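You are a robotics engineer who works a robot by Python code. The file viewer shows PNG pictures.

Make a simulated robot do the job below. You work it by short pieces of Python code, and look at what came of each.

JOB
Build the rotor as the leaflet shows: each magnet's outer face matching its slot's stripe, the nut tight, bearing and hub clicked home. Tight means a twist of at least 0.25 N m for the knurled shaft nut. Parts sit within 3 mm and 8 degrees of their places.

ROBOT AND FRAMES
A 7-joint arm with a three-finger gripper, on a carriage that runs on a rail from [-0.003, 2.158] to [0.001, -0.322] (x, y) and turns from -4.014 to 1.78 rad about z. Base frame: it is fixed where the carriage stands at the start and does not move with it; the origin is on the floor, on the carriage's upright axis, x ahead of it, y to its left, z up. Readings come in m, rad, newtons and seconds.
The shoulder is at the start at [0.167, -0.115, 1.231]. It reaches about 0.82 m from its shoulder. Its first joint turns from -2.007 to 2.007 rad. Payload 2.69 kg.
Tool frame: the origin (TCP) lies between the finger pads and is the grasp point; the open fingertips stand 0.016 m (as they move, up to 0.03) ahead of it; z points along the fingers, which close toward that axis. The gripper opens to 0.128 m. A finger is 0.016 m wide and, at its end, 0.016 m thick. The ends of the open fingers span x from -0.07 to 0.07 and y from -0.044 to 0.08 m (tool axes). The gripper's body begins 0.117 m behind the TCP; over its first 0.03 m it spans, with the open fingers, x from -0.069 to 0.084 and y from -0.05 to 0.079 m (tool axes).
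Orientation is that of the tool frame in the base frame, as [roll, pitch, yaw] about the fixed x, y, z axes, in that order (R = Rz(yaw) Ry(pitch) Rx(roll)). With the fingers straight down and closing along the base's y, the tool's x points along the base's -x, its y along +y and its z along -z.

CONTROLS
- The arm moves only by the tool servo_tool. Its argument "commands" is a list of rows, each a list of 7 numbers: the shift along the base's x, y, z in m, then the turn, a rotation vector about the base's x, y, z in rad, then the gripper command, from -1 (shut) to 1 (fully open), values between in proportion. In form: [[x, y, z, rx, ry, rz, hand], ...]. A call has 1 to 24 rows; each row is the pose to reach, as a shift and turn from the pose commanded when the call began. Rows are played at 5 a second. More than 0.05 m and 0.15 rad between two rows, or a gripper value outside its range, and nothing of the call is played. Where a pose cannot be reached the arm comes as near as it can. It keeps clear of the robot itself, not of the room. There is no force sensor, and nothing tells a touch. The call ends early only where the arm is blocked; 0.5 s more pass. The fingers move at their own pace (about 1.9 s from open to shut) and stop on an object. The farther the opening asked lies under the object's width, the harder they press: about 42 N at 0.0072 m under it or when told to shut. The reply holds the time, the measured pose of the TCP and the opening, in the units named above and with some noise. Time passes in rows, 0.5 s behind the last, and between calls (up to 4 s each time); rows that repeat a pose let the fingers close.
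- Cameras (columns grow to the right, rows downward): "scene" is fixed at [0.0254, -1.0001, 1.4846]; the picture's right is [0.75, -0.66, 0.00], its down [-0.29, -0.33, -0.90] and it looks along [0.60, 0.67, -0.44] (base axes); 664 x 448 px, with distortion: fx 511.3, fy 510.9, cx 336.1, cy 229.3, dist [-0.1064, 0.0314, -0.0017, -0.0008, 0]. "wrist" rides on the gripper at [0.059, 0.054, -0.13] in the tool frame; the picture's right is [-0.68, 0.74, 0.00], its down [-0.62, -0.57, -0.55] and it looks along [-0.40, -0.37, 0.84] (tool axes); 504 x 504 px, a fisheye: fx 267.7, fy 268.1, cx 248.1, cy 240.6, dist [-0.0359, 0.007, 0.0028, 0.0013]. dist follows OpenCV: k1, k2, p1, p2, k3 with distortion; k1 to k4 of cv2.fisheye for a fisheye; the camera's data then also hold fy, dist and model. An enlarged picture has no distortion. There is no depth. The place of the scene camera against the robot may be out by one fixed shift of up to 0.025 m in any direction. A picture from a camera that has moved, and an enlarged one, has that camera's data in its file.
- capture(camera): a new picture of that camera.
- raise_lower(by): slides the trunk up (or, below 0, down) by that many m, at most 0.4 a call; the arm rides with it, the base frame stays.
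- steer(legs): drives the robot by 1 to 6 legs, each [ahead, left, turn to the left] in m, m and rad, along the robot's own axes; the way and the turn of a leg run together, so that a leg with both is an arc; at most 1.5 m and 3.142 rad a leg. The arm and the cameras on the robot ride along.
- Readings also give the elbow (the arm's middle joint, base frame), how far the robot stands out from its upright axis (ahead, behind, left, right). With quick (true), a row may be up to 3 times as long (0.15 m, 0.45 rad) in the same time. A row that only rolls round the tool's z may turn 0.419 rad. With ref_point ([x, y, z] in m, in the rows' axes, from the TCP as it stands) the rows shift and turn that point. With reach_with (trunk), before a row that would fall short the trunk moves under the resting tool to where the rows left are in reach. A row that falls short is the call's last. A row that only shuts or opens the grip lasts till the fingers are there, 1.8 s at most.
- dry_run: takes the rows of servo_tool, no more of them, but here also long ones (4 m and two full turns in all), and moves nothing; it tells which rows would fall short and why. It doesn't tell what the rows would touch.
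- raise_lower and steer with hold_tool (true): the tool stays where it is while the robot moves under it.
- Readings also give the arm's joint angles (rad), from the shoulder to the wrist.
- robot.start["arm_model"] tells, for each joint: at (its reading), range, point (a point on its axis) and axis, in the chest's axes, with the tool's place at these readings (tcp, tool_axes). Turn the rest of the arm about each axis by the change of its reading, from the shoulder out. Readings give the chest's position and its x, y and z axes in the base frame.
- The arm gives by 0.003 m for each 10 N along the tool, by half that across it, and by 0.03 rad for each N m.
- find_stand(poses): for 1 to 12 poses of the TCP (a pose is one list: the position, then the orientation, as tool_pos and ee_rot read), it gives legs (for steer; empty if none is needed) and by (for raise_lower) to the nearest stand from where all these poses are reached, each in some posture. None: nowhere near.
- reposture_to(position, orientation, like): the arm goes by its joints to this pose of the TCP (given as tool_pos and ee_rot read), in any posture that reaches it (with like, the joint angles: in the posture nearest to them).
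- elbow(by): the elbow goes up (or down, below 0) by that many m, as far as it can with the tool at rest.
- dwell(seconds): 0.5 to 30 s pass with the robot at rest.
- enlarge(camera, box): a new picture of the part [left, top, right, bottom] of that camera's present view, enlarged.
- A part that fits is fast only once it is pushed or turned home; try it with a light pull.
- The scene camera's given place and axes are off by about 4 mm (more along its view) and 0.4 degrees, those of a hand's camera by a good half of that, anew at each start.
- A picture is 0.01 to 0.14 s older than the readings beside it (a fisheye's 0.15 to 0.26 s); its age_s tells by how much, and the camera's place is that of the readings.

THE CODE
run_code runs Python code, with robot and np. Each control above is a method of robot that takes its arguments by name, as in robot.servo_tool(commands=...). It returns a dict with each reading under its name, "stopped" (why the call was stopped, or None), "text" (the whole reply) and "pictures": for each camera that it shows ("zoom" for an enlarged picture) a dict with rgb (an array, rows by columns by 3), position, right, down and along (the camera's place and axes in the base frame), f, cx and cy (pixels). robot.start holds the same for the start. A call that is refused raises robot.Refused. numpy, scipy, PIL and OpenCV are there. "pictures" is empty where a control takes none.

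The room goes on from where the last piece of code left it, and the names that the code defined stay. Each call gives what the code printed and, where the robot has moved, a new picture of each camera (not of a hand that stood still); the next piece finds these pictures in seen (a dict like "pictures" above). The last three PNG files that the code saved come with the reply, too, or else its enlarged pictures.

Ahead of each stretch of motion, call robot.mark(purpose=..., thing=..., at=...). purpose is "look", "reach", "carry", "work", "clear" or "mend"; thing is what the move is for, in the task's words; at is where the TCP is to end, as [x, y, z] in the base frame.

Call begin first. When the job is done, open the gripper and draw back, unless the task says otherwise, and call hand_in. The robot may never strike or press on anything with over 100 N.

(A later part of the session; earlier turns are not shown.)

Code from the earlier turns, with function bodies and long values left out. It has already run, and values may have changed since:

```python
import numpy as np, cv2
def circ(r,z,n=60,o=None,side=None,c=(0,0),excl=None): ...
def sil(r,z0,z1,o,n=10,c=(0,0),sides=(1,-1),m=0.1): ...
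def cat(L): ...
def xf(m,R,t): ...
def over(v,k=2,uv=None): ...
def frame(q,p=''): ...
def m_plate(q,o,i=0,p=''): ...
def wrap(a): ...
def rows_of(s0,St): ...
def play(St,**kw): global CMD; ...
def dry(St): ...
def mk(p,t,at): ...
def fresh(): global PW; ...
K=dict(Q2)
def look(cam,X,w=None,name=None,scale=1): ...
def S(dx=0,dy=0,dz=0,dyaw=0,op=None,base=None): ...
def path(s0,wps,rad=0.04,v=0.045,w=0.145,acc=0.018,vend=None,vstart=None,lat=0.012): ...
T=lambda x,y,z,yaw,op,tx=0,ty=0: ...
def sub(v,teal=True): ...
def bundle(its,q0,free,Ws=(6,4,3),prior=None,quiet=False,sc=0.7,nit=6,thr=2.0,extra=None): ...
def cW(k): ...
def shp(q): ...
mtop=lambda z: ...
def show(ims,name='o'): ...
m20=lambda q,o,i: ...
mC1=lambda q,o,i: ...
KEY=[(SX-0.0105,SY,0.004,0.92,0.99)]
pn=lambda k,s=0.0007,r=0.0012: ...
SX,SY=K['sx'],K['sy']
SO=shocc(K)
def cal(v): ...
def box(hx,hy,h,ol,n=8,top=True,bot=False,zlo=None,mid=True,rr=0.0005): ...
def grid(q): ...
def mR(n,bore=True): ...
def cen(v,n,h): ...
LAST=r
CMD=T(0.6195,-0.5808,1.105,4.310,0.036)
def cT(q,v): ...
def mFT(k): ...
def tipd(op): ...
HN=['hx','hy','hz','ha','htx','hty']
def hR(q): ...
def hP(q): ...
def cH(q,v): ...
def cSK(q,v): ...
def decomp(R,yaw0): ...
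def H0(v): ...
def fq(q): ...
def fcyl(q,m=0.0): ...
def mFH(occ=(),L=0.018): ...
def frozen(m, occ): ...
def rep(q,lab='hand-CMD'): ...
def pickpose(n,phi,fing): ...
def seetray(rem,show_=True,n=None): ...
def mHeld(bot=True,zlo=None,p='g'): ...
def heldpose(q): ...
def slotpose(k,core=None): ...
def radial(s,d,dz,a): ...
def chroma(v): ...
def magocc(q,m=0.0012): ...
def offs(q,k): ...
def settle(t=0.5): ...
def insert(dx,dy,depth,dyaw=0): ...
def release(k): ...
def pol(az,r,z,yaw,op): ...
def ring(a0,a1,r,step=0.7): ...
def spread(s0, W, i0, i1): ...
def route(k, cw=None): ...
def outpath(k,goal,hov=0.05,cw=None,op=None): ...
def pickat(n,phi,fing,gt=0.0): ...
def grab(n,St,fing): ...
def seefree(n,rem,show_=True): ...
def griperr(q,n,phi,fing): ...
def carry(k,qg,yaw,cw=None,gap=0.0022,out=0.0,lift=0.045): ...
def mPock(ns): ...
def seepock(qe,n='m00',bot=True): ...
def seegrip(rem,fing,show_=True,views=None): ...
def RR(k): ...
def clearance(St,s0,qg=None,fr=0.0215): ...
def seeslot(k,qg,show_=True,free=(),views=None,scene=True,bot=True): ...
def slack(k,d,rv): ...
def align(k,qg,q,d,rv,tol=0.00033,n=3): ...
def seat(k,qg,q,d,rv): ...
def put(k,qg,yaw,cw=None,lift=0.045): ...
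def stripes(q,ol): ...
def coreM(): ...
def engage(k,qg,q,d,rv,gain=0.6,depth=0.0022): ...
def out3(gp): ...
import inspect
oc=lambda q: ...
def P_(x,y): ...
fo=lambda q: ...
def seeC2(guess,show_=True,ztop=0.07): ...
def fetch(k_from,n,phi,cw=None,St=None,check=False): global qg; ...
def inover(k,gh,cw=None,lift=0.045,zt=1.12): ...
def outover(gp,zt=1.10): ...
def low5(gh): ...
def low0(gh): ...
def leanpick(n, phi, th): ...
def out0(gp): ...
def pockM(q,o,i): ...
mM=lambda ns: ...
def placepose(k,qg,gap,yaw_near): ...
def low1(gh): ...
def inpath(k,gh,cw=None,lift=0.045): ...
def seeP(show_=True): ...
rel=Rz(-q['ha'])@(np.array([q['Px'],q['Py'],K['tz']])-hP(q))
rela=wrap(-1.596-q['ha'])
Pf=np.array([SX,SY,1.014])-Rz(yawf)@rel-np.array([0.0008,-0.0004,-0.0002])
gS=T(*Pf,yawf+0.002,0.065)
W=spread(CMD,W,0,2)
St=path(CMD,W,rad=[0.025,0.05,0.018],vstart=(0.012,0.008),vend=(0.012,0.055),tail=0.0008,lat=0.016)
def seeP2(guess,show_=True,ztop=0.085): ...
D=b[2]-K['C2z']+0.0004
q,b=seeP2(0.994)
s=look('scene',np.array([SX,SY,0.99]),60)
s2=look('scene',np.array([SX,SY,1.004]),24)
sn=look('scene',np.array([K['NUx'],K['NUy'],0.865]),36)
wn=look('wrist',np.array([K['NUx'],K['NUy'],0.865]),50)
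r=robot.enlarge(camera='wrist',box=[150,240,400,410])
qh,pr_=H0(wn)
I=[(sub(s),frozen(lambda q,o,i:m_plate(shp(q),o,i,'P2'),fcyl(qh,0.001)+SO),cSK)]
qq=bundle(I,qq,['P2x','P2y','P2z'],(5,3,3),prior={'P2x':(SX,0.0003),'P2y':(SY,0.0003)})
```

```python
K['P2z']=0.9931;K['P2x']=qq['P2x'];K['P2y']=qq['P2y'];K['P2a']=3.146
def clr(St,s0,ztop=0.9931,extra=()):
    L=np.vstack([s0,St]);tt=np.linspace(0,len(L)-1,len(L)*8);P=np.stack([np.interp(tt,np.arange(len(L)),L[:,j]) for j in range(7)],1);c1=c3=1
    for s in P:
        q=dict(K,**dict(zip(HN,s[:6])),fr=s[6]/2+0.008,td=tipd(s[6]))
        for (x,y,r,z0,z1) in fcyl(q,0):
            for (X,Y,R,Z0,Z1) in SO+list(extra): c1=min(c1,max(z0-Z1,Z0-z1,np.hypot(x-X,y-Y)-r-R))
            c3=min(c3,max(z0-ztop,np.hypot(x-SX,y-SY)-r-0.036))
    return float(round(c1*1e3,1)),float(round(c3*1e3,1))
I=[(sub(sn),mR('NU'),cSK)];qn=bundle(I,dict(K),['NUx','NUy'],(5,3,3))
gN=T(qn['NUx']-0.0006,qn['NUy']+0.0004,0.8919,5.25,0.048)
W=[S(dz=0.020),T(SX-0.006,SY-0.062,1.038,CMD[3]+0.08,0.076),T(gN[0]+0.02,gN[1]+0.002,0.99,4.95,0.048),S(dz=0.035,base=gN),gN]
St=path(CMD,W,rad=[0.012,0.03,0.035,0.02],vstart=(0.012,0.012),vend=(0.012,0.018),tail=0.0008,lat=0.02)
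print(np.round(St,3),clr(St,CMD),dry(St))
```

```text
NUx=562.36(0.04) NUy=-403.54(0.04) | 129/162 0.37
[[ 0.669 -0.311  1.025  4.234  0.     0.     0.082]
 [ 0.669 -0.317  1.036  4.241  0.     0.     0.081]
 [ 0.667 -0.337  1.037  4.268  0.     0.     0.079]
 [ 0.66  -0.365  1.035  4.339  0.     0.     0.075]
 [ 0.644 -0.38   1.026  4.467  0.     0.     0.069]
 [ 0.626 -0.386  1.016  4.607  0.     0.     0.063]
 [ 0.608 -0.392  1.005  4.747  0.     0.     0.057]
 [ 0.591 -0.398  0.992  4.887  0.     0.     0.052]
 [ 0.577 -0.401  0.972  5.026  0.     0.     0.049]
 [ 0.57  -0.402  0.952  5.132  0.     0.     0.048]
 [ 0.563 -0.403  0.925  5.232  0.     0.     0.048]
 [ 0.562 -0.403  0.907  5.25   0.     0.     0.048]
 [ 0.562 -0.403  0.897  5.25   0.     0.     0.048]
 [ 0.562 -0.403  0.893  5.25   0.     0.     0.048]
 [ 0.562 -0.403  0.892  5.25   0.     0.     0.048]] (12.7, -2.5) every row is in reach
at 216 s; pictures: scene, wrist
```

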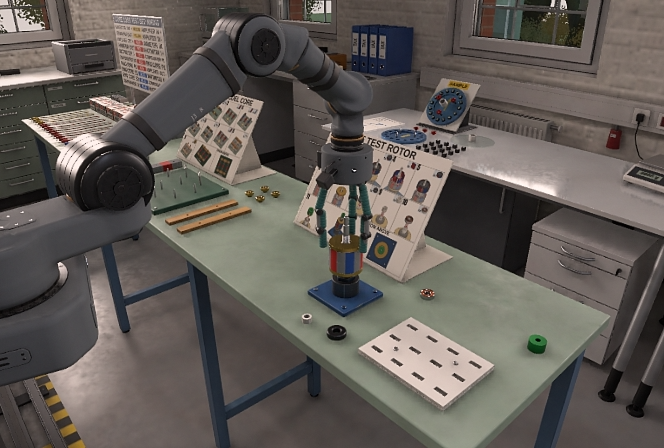

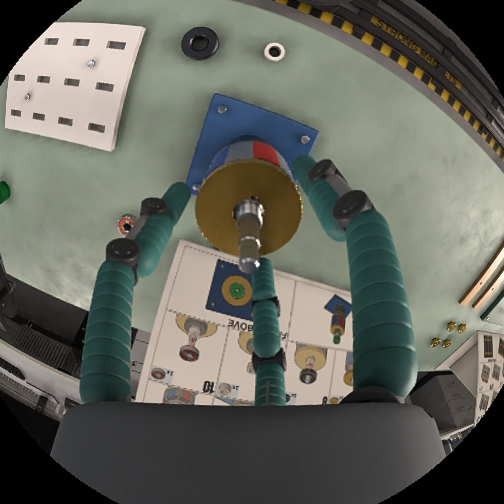

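```python
W=[S(dz=0.021),T(SX-0.006,SY-0.064,1.04,CMD[3]+0.08,0.076),T(gN[0]+0.025,gN[1]+0.002,1.03,4.85,0.048),S(dz=0.04,base=gN),gN]
St=path(CMD,W,rad=[0.012,0.03,0.04,0.02],vstart=(0.012,0.012),vend=(0.012,0.018),tail=0.0008,lat=0.02)
c=clr(St,CMD);print(len(St),c,dry(St));assert c[0]>8 and c[1]>3
mk('reach','knurled shaft nut',gN);play(np.vstack([St,S(base=gN,op=0.030)]));fresh()
def seeR(n,X,show_=True,z0=None,land=None):
    w=look('wrist',X,100);s=look('scene',X+[0,0,0.006],56);w2=look('wrist',X,260)
    q,pr_=H0(w)
    fo=lambda q:fcyl(q,-0.0012)+[(q[n+'x'],q[n+'y'],K[n+'R']-0.0005,0.85,K['tz']+K[n+'h'])]
    I=[(sub(w),frozen(mR(n),lambda q:fcyl(q,0.0005)),cH),(sub(s),frozen(mR(n),lambda q:fcyl(q,0.0005)),cSK),(sub(s,False),frozen(mFH(),fo),cSK)]
    q=bundle(I,q,HN+[n+'x',n+'y'],(8,5,3,3),prior=pr_);e=rep(q)
    print('tips above table',round((q['hz']-q['td']-K['tz'])*1e3,2),'part-hand',round((q[n+'x']-q['hx'])*1e3,2),round((q[n+'y']-q['hy'])*1e3,2))
    if show_: show([over(I[0][0],1.3),over(I[2][0],1.5)],'z1')
    return q
q=seeR('NU',np.array([K['NUx'],K['NUy'],0.8695]))
```

```text
15 (14.1, 4.0) every row is in reach
t 220.0 stop=None pos [ 0.564  -0.4019  0.8934] err mm [2.2 1.2 1.5] mrad [-2. -1.  0.] open 0.0374 q [-0.082, -0.033, 0.962, 1.908, -0.087, 0.314, -2.304] chest z 1.2519
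hx=563.30(0.08) hy=-402.56(0.09) hz=892.45(0.12) ha=5249.25(0.57) htx=-2.78(0.59) hty=-0.43(0.59) NUx=563.25(0.06) NUy=-402.56(0.05) | 94/108 0.24 ; 58/77 0.44 ; 86/99 0.62
hand-CMD mm [1.54 0.58 0.55] yaw,tx,ty mrad [-0.8 -2.8 -0.4]
tips above table 3.19 part-hand -0.05 0.0
at 220 s; pictures: scene, wrist, z1.png
```

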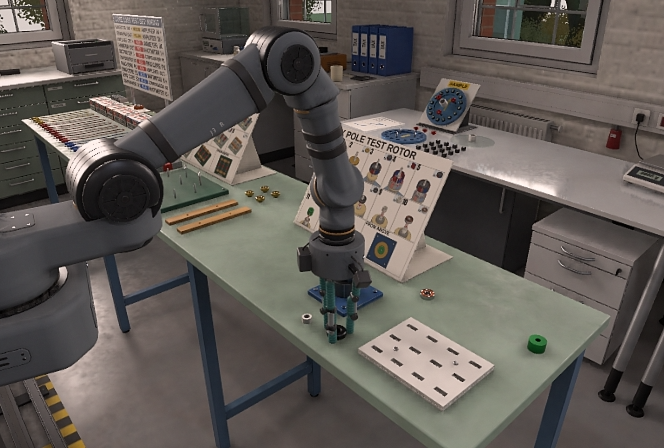

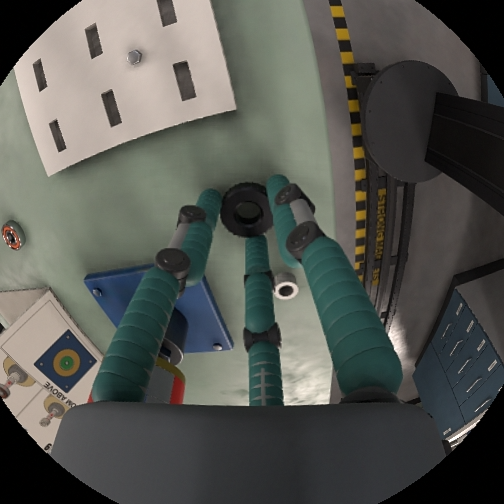

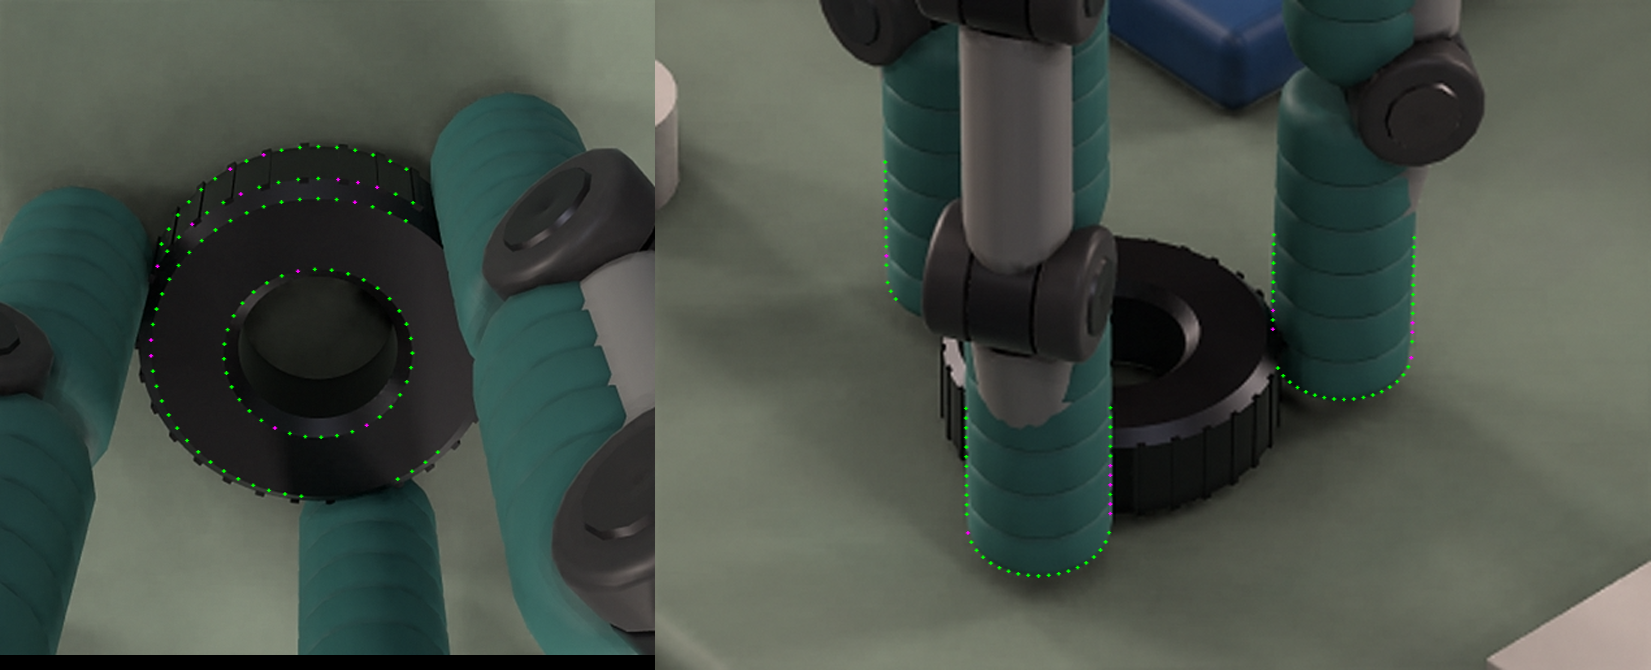

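```python
VS=look('wrist',np.array([K['SPx'],K['SPy'],0.8695]),40);Q_VS=dict(q)
rel=np.array([0,0,K['tz']-q['hz']]);print(rel)
Pf=np.array([SX,SY,1.012])-rel-np.array([0.0009,-0.0003,0.0])
gS=T(*Pf,5.68,0.030)
W=[S(dz=0.06),T(CMD[0]+0.012,CMD[1]+0.010,1.12,0,0.030),T(Pf[0],Pf[1],1.124,gS[3],0.030),gS]
W=spread(CMD,W,0,2)
St=path(CMD,W,rad=[0.025,0.055,0.018],vstart=(0.012,0.008),vend=(0.011,0.06),tail=0.0008,lat=0.016);print(len(St),dry(St),clr(St,CMD))
for x in St: print(round((np.hypot(x[0]-SX,x[1]-SY))*1e3,1),round((x[2]+rel[2]-1.0498)*1e3,1),end=' | ')
assert dry(St).startswith('every')
mk('carry','knurled shaft nut',S(dz=-0.006,base=gS));play(St);settle()
def heldR(n,rb=None):
    # a round part posed by its own x,y,z(top),tx,ty
    def f(q,o,i):
        R,t=frame(q,n+'2');ol=R.T@(o-t);ch=q.get(n+'c',0)
        L=[circ(q[n+'R']-ch,0,60),circ(q[n+'rb'],0,36),sil(q[n+'R'],-q[n+'h']+ch,-ch,ol,6),circ(q[n+'R']-ch*0.3,-q[n+'h']+ch*0.3,60,ol,'near')]
        if ch: L.append(circ(q[n+'R'],-ch,60,ol,'near'))
        return xf(cat(L),R,t)
    return f
def plateM(q,o,i):
    R,t=frame(dict(q,P2tx=0,P2ty=0),'P2');ol=R.T@(o-t)
    Rc,tc=frame(q,'C2');olc=Rc.T@(o-tc)
    return cat([xf(circ(q['pR'],0,90),R,t),xf(cat(stripes(q,olc)),Rc,tc)])
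def seeon(n,show_=True,stack=(),free=True,dz=None):
    zt=CMD[2]+(rel[2] if dz is None else dz)+K[n+'h'];X=np.array([SX,SY,zt]);w=look('wrist',X,100);w2=look('wrist',[SX,SY,K['P2z']],200);s=look('scene',X-[0,0,0.002],56)
    q,pr_=H0(w);m=n+'2';q.update({m+'x':q['hx'],m+'y':q['hy'],m+'z':q['hz']+(rel[2] if dz is None else dz)+K[n+'h'],m+'a':0,m+'tx':0,m+'ty':0})
    c2=lambda q:[(q[m+'x'],q[m+'y'],K[n+'R'],q[m+'z']-K[n+'h'],q[m+'z']-0.0005)]+list(stack)
    zt_=lambda:q[m+'z']-K['sz']+0.001
    I=[(sub(w),frozen(heldR(n),lambda q:fcyl(q,0.0005)+SO),cH),(sub(s),frozen(heldR(n),lambda q:fcyl(q,0.0005)+SO),cSK),(sub(s,False),frozen(mFH(),lambda q:fcyl(q,-0.0012)+c2(q)+SO),cSK),
       (sub(w2),frozen(plateM,lambda q:fcyl(q,0.0005)+SO+c2(q)),cH),(sub(w),frozen(mtop(zt_()),lambda q:fcyl(q,0)+c2(q)),cH),(sub(s),frozen(mtop(0.082),lambda q:fcyl(q,0)+c2(q)),cSK)]
    C=[m+a for a in('x','y','z','tx','ty')]
    q=bundle(I,q,HN+C,(10,7,5,3,3),prior={**pr_,m+'tx':(0,0.02),m+'ty':(0,0.02)});rep(q)
    R,t=frame(q,m);b=t-R[:,2]*K[n+'h'];print('bottom xy-shaft mm',((b[:2]-[SX,SY])*1e3).round(2),'bottom z',round(b[2],5),'hand xy',((hP(q)[:2]-[SX,SY])*1e3).round(2),'slip mm',round((b[2]-q['hz']-(rel[2] if dz is None else dz))*1e3,2))
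    if show_: show([over(I[0][0],1.3),over(I[3][0],1.1),over(I[1][0],1.2)],'z1')
    q['_v']=(w,w2,s);return q,b
q,b=seeon('NU')
```

```text
[ 0.      0.     -0.0348]
19 every row is in reach (7.1, 23.4)
142.3 -184.3 | 142.3 -163.5 | 141.3 -125.8 | 137.6 -82.2 | 133.5 -38.6 | 127.8 0.2 | 112.4 23.7 | 86.1 35.6 | 51.0 37.7 | 19.2 38.8 | 4.1 33.6 | 0.9 20.2 | 0.9 9.5 | 0.9 -1.2 | 0.9 -11.9 | 0.9 -22.6 | 0.9 -32.3 | 0.9 -36.4 | 0.9 -37.8 | t 224.3 stop=None pos [ 0.6697 -0.3105  1.0459] err mm [ 0.3  0.3 -0.9] mrad [ 1. -2. -2.] open 0.0374 q [-0.183, -0.124, 0.841, 1.278, -0.33, 1.201, -2.796] chest z 1.2524
t 224.8 stop=None pos [ 0.6697 -0.3106  1.0458] err mm [ 0.3  0.2 -1. ] mrad [ 1. -2. -2.] open 0.0374 q [-0.183, -0.124, 0.841, 1.278, -0.33, 1.199, -2.796] chest z 1.2524
hx=669.46(0.02) hy=-311.28(0.04) hz=1045.96(0.06) ha=5677.74(0.56) htx=-0.61(0.56) hty=-1.70(0.54) NU2x=669.41(0.04) NU2y=-311.35(0.06) NU2z=1023.24(0.08) NU2tx=-5.31(3.65) NU2ty=-3.38(4.49) | 92/99 0.18 ; 70/78 0.36 ; 90/102 0.53 ; 69/71 0.29 ; 78/86 0.21 ; 1/1 0.04
hand-CMD mm [ 0.06 -0.44 -0.89] yaw,tx,ty mrad [-2.3 -0.6 -1.7]
bottom xy-shaft mm [-0.86 -0.28] bottom z 1.01129 hand xy [-0.84 -0.14] slip mm 0.18
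at 225 s; pictures: scene, wrist, z1.png
```

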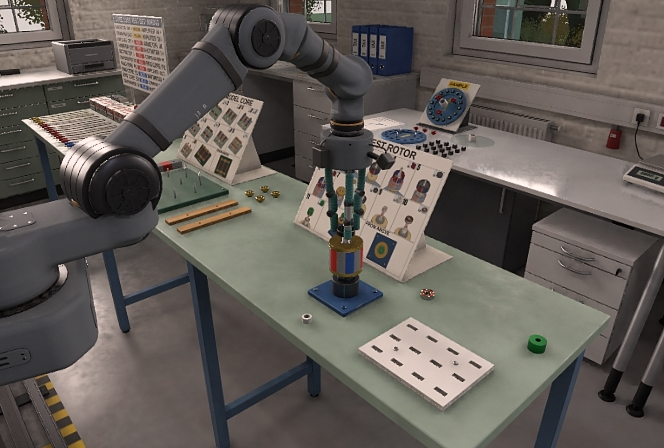

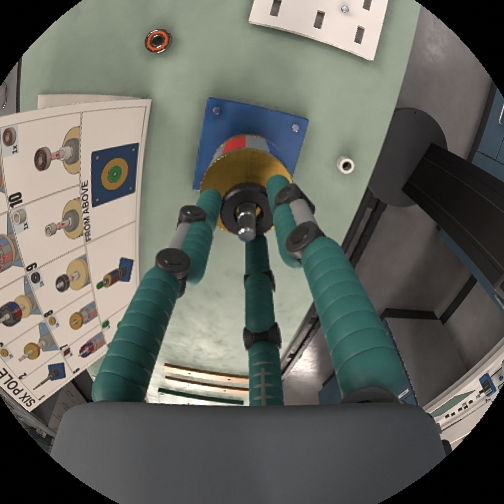

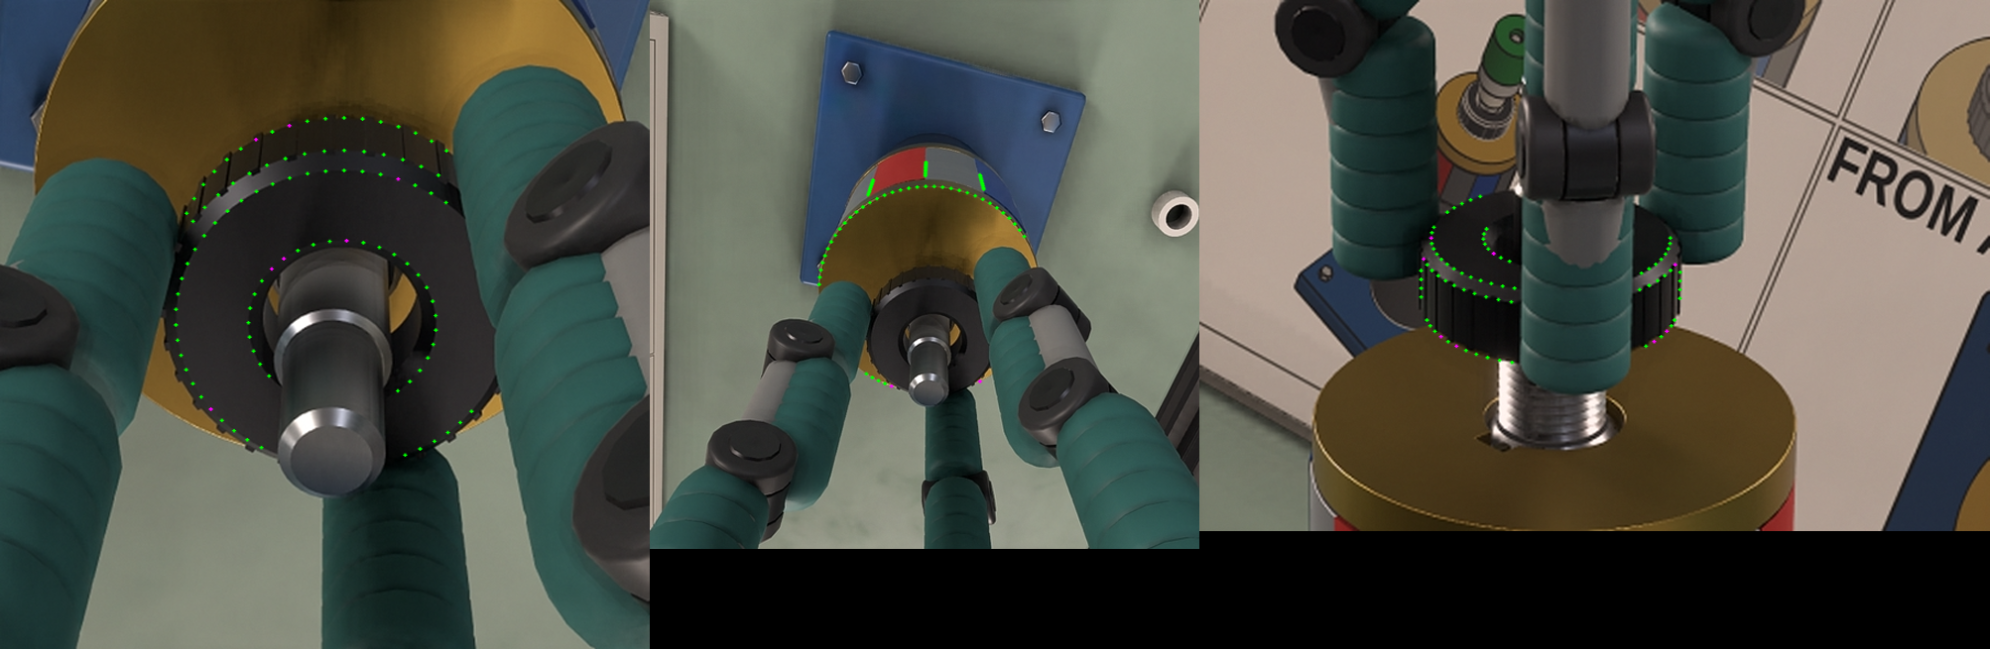

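```python
D=b[2]-1.0012
play([S(0.0007,0.0002,-D*f) for f in(0.2,0.45,0.7,0.9,1,1)]);fresh();q,b=seeon('NU')
```

```text
t 226.0 stop=None pos [ 0.6695 -0.3118  1.0375] err mm [-0.6 -1.2  0.7] mrad [ 1. -2. -2.] open 0.0374 q [-0.183, -0.126, 0.86, 1.283, -0.319, 1.169, -2.786] chest z 1.2524
hx=670.82(0.02) hy=-310.70(0.04) hz=1036.16(0.07) ha=5677.20(0.57) htx=0.42(0.57) hty=-1.58(0.55) NU2x=670.76(0.04) NU2y=-310.72(0.06) NU2z=1013.31(0.08) NU2tx=-3.96(3.80) NU2ty=-4.05(4.84) | 86/98 0.20 ; 67/80 0.42 ; 97/102 0.68 ; 57/70 0.95 ; 80/87 0.25 ; 1/1 0.37
hand-CMD mm [ 0.72 -0.07 -0.6 ] yaw,tx,ty mrad [-2.8  0.4 -1.6]
bottom xy-shaft mm [0.5  0.37] bottom z 1.00136 hand xy [0.52 0.43] slip mm 0.05
at 226 s; pictures: scene, wrist, z1.png
```

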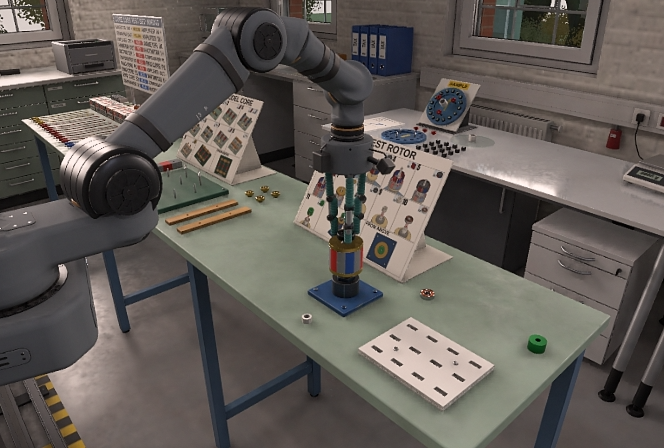

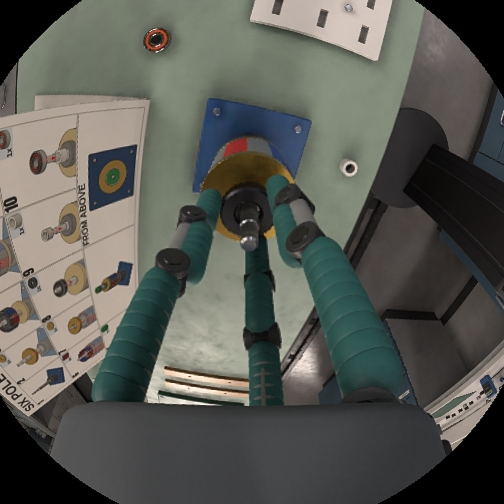

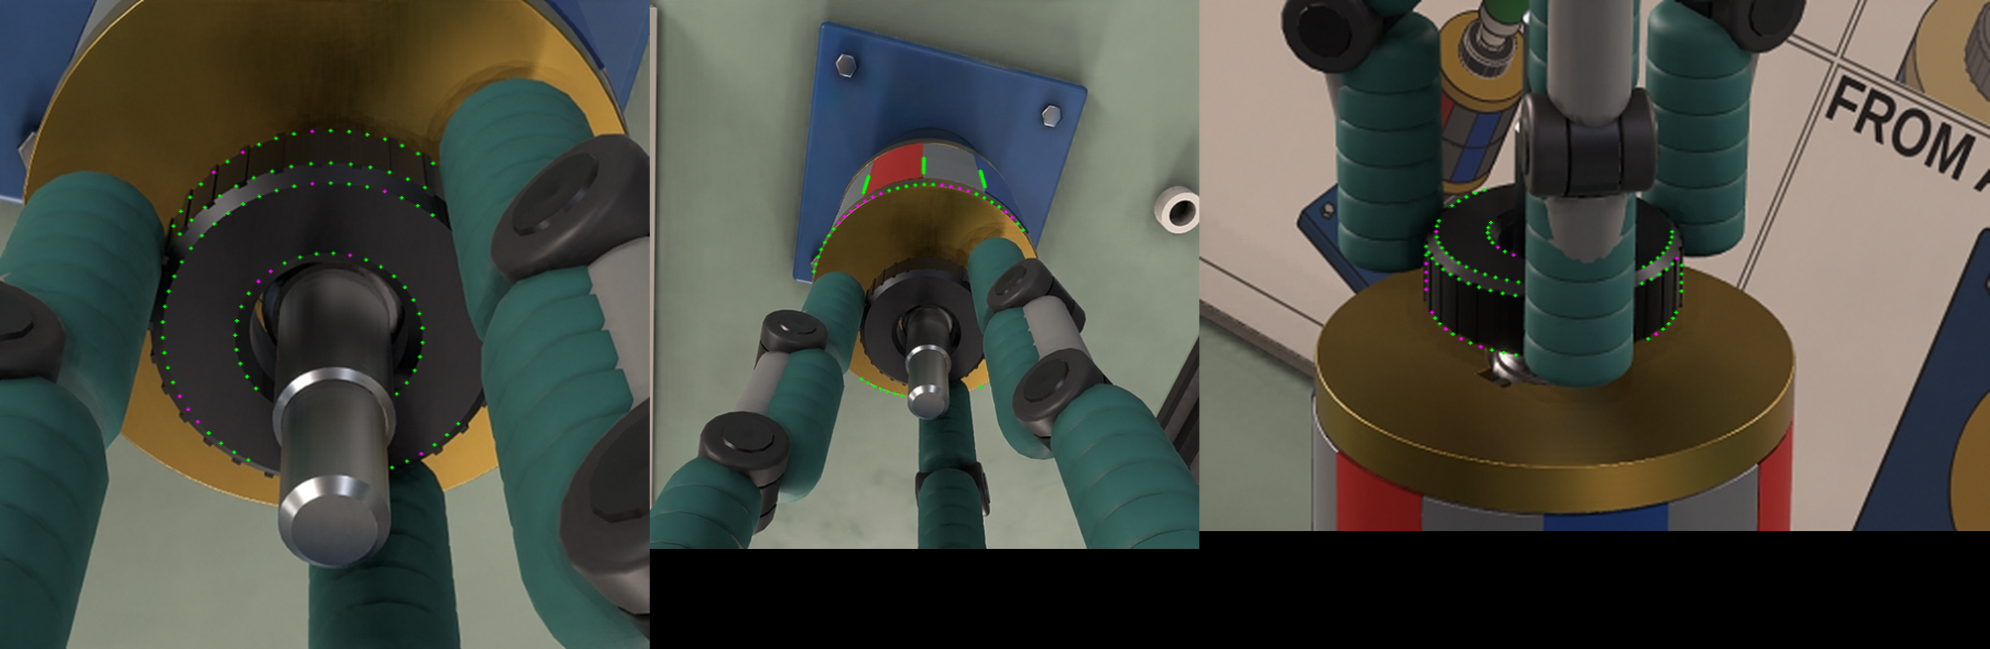

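```python
D=b[2]-0.9945
play([S(-0.0002,-0.0002,-D*f) for f in(0.3,0.6,0.85,1,1)]);fresh();q,b=seeon('NU')
```

```text
t 227.1 stop=None pos [ 0.6703 -0.3115  1.0354] err mm [ 0.4 -0.7  5.5] mrad [ 2. -3. -4.] open 0.0374 q [-0.183, -0.126, 0.867, 1.278, -0.319, 1.168, -2.786] chest z 1.2532
hx=670.38(0.02) hy=-311.16(0.04) hz=1034.32(0.06) ha=5676.87(0.57) htx=1.14(0.56) hty=-2.47(0.53) NU2x=670.29(0.04) NU2y=-311.23(0.06) NU2z=1011.51(0.09) NU2tx=-2.71(3.83) NU2ty=-4.77(4.82) | 87/99 0.15 ; 65/80 0.48 ; 92/102 0.49 ; 67/68 0.40 ; 83/91 0.15 ; 1/1 0.70
hand-CMD mm [ 0.48 -0.33  4.42] yaw,tx,ty mrad [-3.1  1.1 -2.5]
bottom xy-shaft mm [ 0.04 -0.13] bottom z 0.99956 hand xy [ 0.08 -0.03] slip mm 0.09
at 227 s; pictures: scene, wrist, z1.png
```

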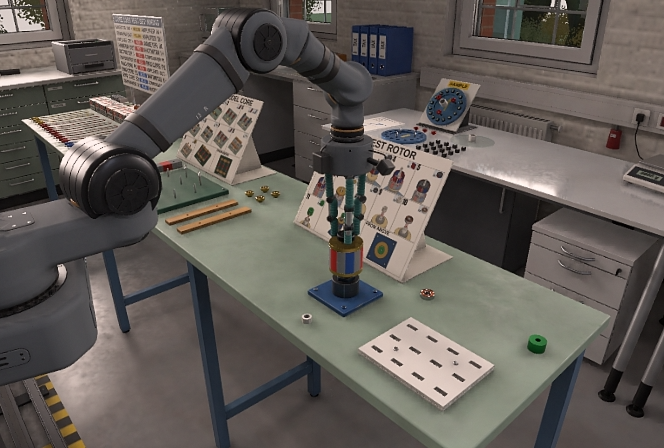

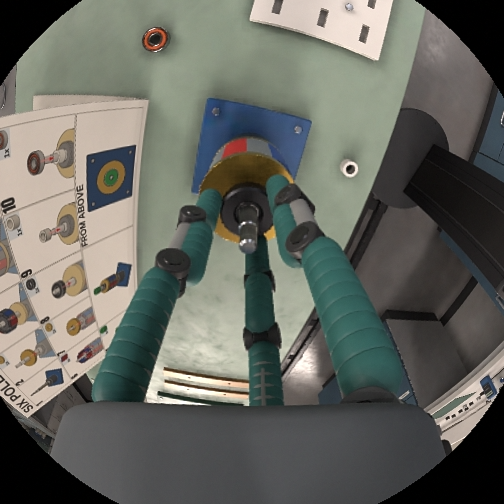

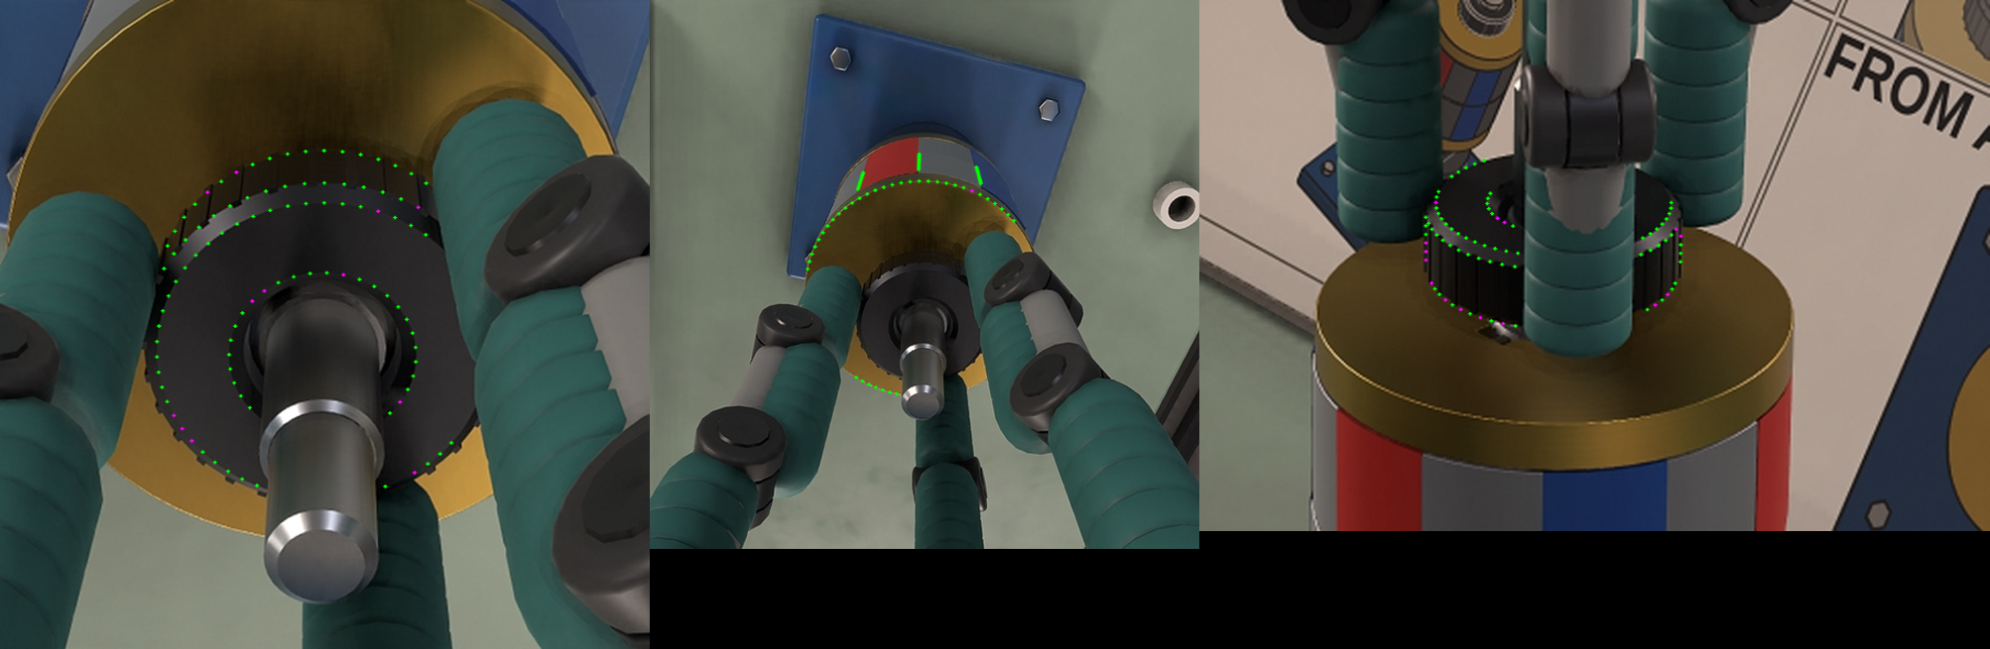

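```python
def roll(tot,w=0.40,ramp=(0.2,),end=(0.2,),base=None):
    s=np.sign(tot);m=abs(tot)-sum(ramp)-sum(end);n=max(int(np.ceil(m/w-1e-9)),0)
    st=list(ramp)+[m/n]*n+list(end) if n else [abs(tot)/2]*2
    return np.array([S(dyaw=s*a,base=base) for a in np.cumsum(st)])
St=roll(-2.4);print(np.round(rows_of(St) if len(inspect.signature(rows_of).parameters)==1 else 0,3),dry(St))
mk('work','knurled shaft nut',CMD);play(St);fresh();z0=b[2];q,b=seeon('NU');print('advance mm',(z0-b[2])*1e3)
```

```text
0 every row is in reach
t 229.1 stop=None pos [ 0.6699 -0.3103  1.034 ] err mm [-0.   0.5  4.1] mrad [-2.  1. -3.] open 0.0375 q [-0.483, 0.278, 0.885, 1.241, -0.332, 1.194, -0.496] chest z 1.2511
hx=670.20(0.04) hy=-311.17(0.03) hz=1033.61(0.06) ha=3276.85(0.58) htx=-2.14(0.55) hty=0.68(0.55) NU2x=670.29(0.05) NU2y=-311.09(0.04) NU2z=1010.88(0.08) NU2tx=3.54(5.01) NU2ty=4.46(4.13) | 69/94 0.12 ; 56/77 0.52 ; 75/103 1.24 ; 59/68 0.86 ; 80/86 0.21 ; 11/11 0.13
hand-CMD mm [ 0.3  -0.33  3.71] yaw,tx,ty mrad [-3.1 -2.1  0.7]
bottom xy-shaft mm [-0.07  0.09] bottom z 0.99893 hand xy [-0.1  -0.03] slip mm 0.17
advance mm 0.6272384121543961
at 229 s; pictures: scene, wrist, z1.png
```

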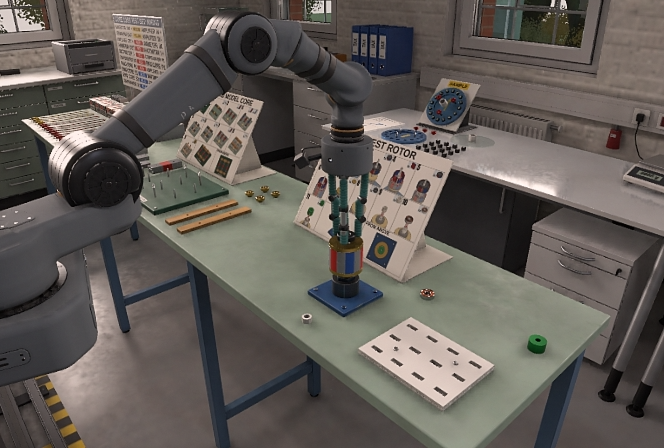

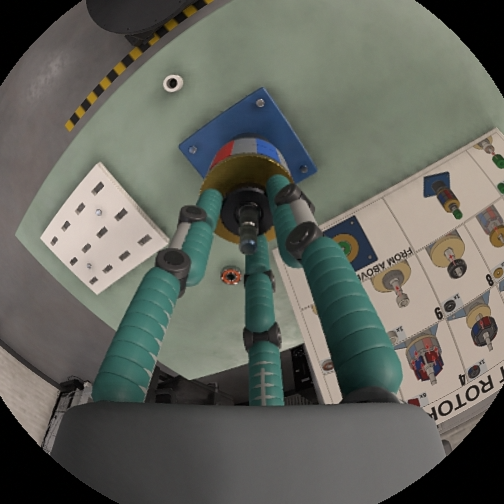

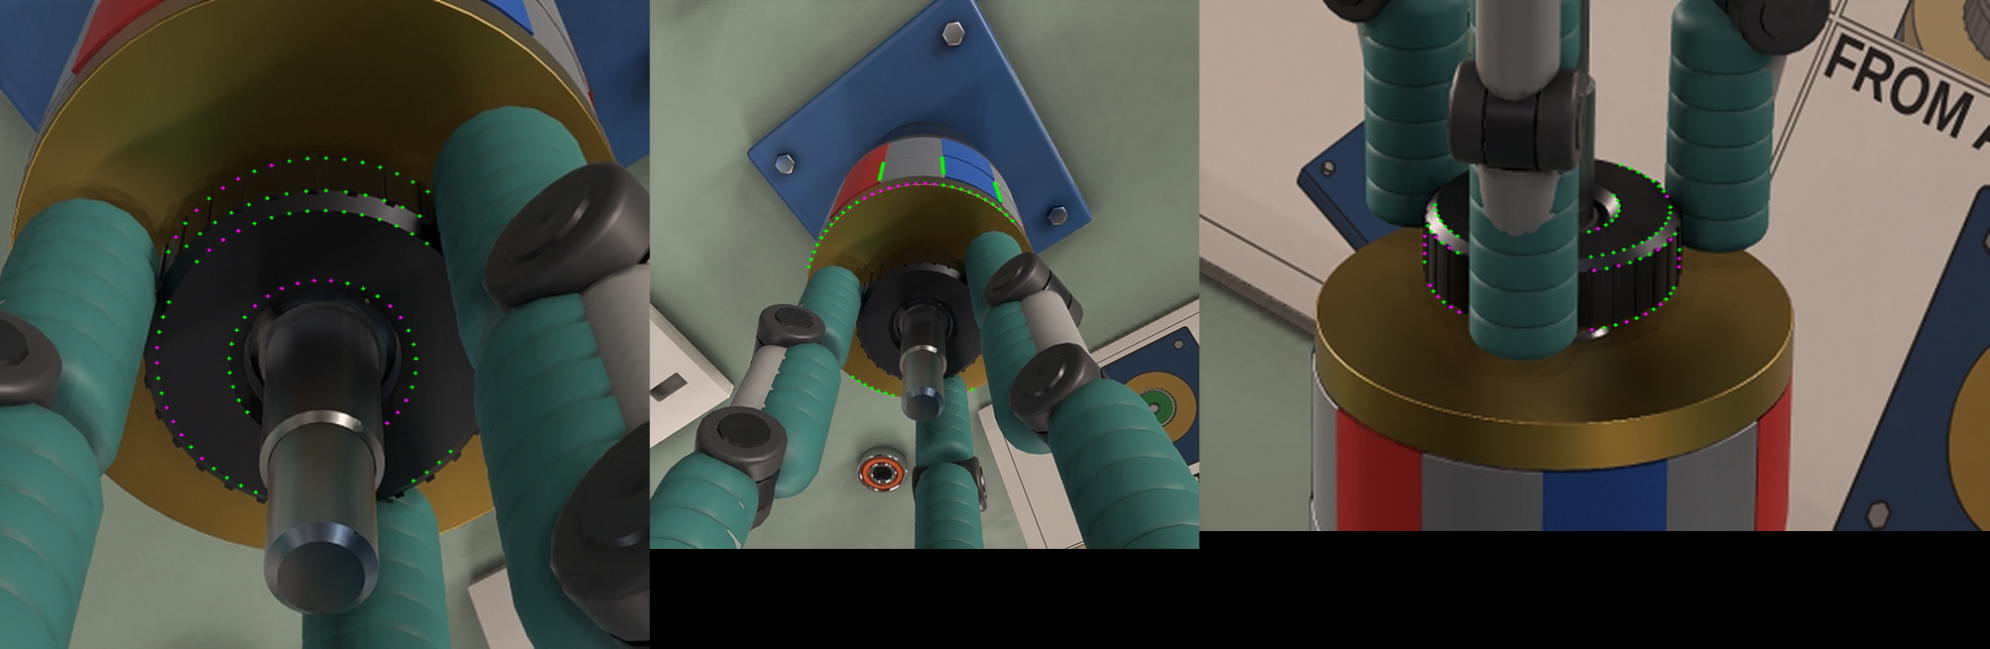

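```python
print(LAST["joints allow a turn about the tool's z of"])
St=roll(-3.45);t=dry(St);print(t);assert t.startswith('every')
play(St);fresh();z0=b[2];q,b=seeon('NU');print('advance mm',(z0-b[2])*1e3,LAST["joints allow a turn about the tool's z of"])
```

```text
[3.84, -2.618]
would fall short: row 9, 10 (row 9: joint 7 at its end (1 is at the shoulder); short by 0.002 m and 0.314 rad; another posture of the arm reaches the last pose; with reach_with the robot looks for a place from which the rows are in reach)
Traceback (most recent call last):
  File "code137", line 3, in <module>
    St=roll(-3.45);t=dry(St);print(t);assert t.startswith('every')
                                             ~~~~~~~~~~~~^^^^^^^^^
AssertionError
at 229 s; pictures: scene, wrist
```

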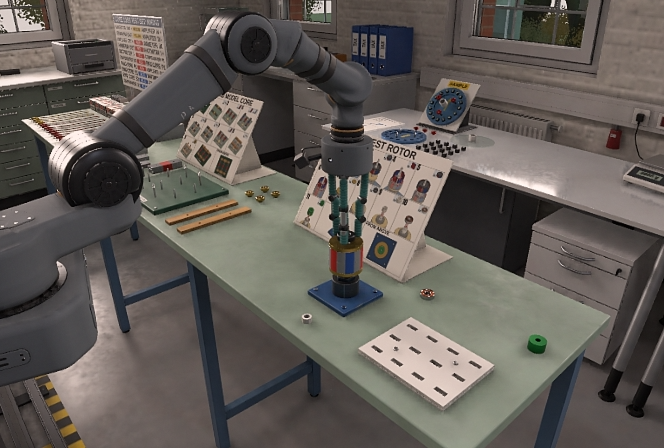

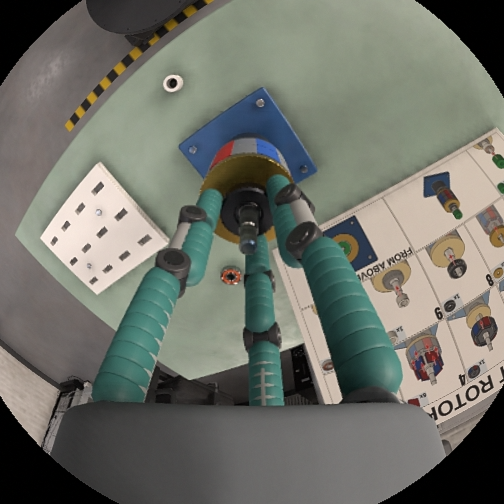

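```python
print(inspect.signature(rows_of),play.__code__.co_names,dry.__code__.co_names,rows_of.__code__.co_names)
_rows_of=rows_of
def rows_of(*a,**k):
    R=np.array(_rows_of(*a,**k),float);prev=np.zeros(3)
    for r in R:
        v=r[3:6];n=np.linalg.norm(v)
        if n>1e-6:
            c=[v*(n+2*np.pi*j)/n for j in(-1,0,1)];v=min(c,key=lambda u:np.linalg.norm(u-prev));r[3:6]=v
        prev=r[3:6].copy()
    return R.tolist()
print(dry(St))
```

```text
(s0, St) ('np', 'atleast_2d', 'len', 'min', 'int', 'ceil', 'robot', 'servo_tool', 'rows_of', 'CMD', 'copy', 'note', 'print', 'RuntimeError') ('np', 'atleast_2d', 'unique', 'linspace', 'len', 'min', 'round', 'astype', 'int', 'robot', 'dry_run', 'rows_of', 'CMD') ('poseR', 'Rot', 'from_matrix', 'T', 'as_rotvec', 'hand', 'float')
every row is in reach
at 229 s; pictures: scene, wrist
```

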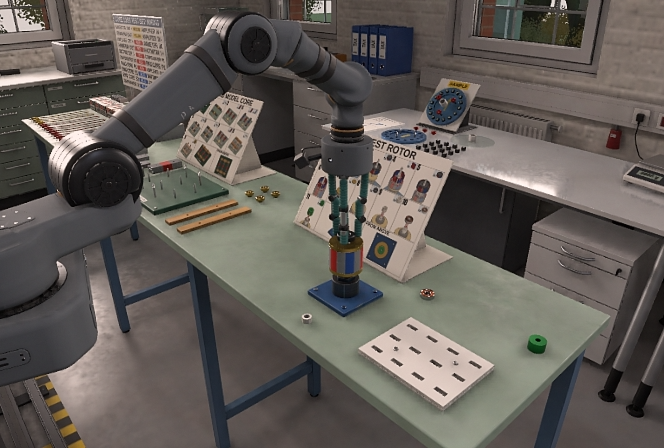

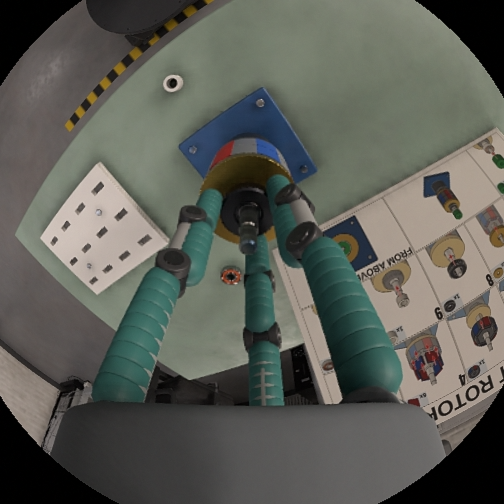

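```python
play(St);fresh();z0=b[2];q,b=seeon('NU');print('advance mm',(z0-b[2])*1e3,LAST["joints allow a turn about the tool's z of"])
```

```text
t 231.4 stop=None pos [ 0.6705 -0.3103  1.0331] err mm [0.6 0.5 3.2] mrad [ 3. -5.  3.] open 0.0375 q [-0.883, 0.794, 1.025, 0.949, -0.386, 1.375, 2.768] chest z 1.2523
hx=670.38(0.03) hy=-311.29(0.04) hz=1032.86(0.06) ha=-167.07(0.59) htx=2.65(0.56) hty=-4.05(0.56) NU2x=670.32(0.04) NU2y=-311.22(0.06) NU2z=1010.05(0.07) NU2tx=-4.55(3.52) NU2ty=-3.89(4.92) | 81/97 0.16 ; 68/79 0.33 ; 62/87 0.87 ; 35/70 0.50 ; 82/89 0.24 ; 34/35 0.35
hand-CMD mm [ 0.48 -0.46  2.96] yaw,tx,ty mrad [ 2.9  2.7 -4. ]
bottom xy-shaft mm [ 0.06 -0.15] bottom z 0.9981 hand xy [ 0.08 -0.16] slip mm 0.09
advance mm 0.8300859863250576 [0.349, -6.109]
at 231 s; pictures: scene, wrist, z1.png
```

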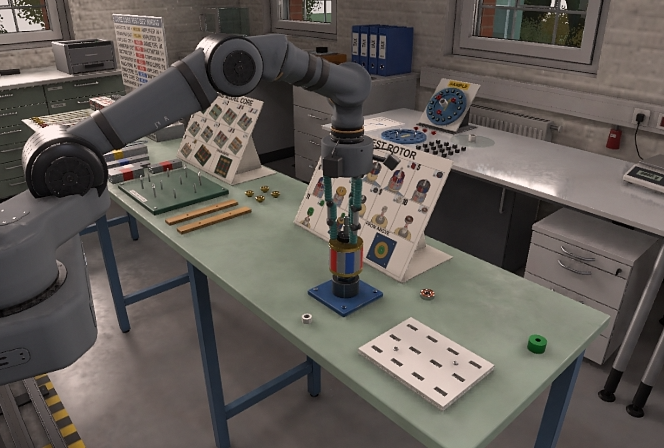

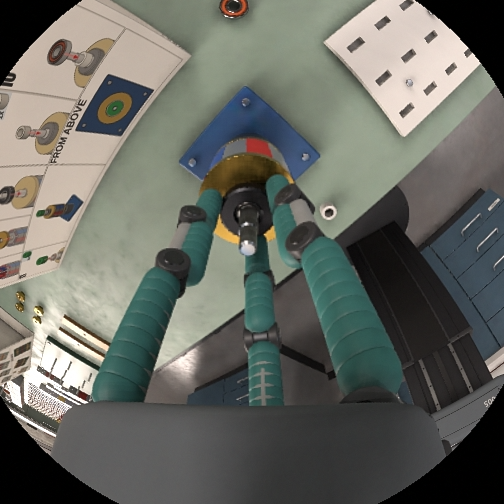

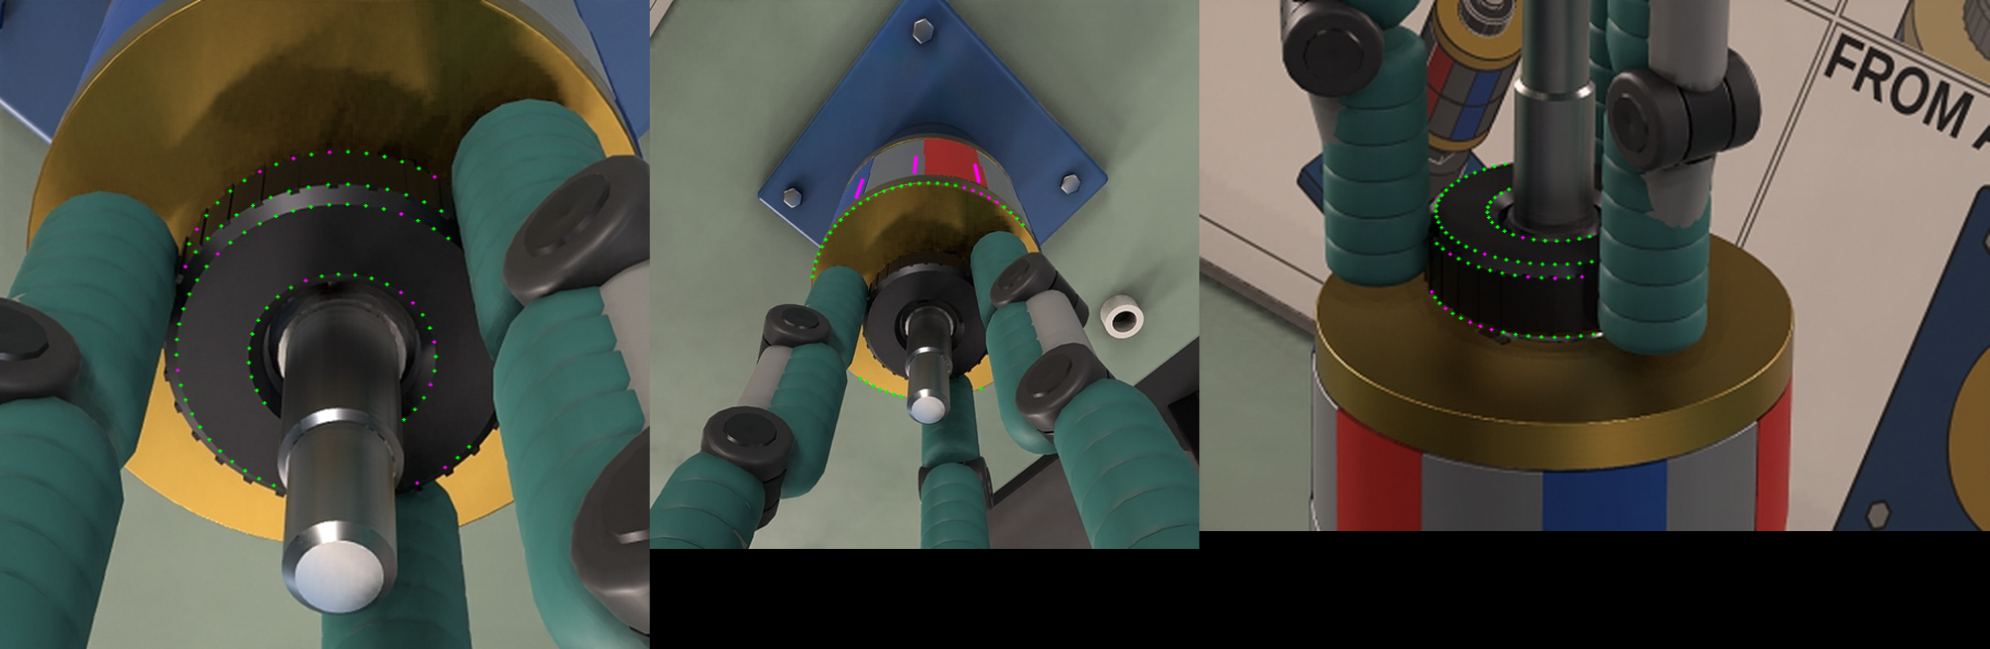

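```python
NOPEN,NGRIP=0.046,0.030
def rewind(to,pre=None):
    L=[] if pre is None else [pre]
    s1=S(op=NOPEN,base=pre);L.append(s1);St=np.vstack([L,roll(to-CMD[3],w=0.41,base=s1)]);t=dry(St);assert t.startswith('every'),t
    mk('work','knurled shaft nut',St[-1]);play(St)
def stroke(ang):
    s1=S(op=NGRIP);s2=S(dz=-0.0015*ang/2/np.pi,dyaw=-0.14,base=s1)
    St=np.vstack([s1,s2,roll(-(ang-0.14),w=0.41,ramp=(0.3,),base=s2)]);t=dry(St);assert t.startswith('every'),t
    play(St);fresh()
rewind(5.72,S(dz=0.003))
stroke(5.90);z0=b[2];q,b=seeon('NU');print('advance mm',(z0-b[2])*1e3,LAST["joints allow a turn about the tool's z of"])
```

```text
t 235.5 stop=None pos [ 0.6706 -0.3098  1.0332] err mm [0.7 1.  0.3] mrad [-3. -3.  3.] open 0.0464 q [-0.178, -0.133, 0.866, 1.285, -0.319, 1.161, -2.826] chest z 1.2521
t 240.0 stop=None pos [ 0.6703 -0.311   1.0312] err mm [ 0.4 -0.2 -0.3] mrad [-0. -4. -1.] open 0.0365 q [-0.881, 0.789, 1.021, 0.96, -0.387, 1.368, 2.789] chest z 1.2529
hx=670.23(0.03) hy=-311.07(0.04) hz=1031.36(0.06) ha=-180.67(0.59) htx=-0.65(0.55) hty=-3.29(0.56) NU2x=670.33(0.04) NU2y=-311.21(0.06) NU2z=1008.61(0.07) NU2tx=-3.28(3.60) NU2ty=-4.36(5.20) | 79/93 0.18 ; 65/78 0.28 ; 71/83 0.73 ; 35/69 1.20 ; 83/88 0.21 ; 36/36 0.19
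hand-CMD mm [ 0.33 -0.24 -0.13] yaw,tx,ty mrad [-0.7 -0.6 -3.3]
bottom xy-shaft mm [ 0.08 -0.11] bottom z 0.99666 hand xy [-0.07  0.06] slip mm 0.15
advance mm 1.440592545665087 [0.349, -6.109]
at 240 s; pictures: scene, wrist, z1.png
```

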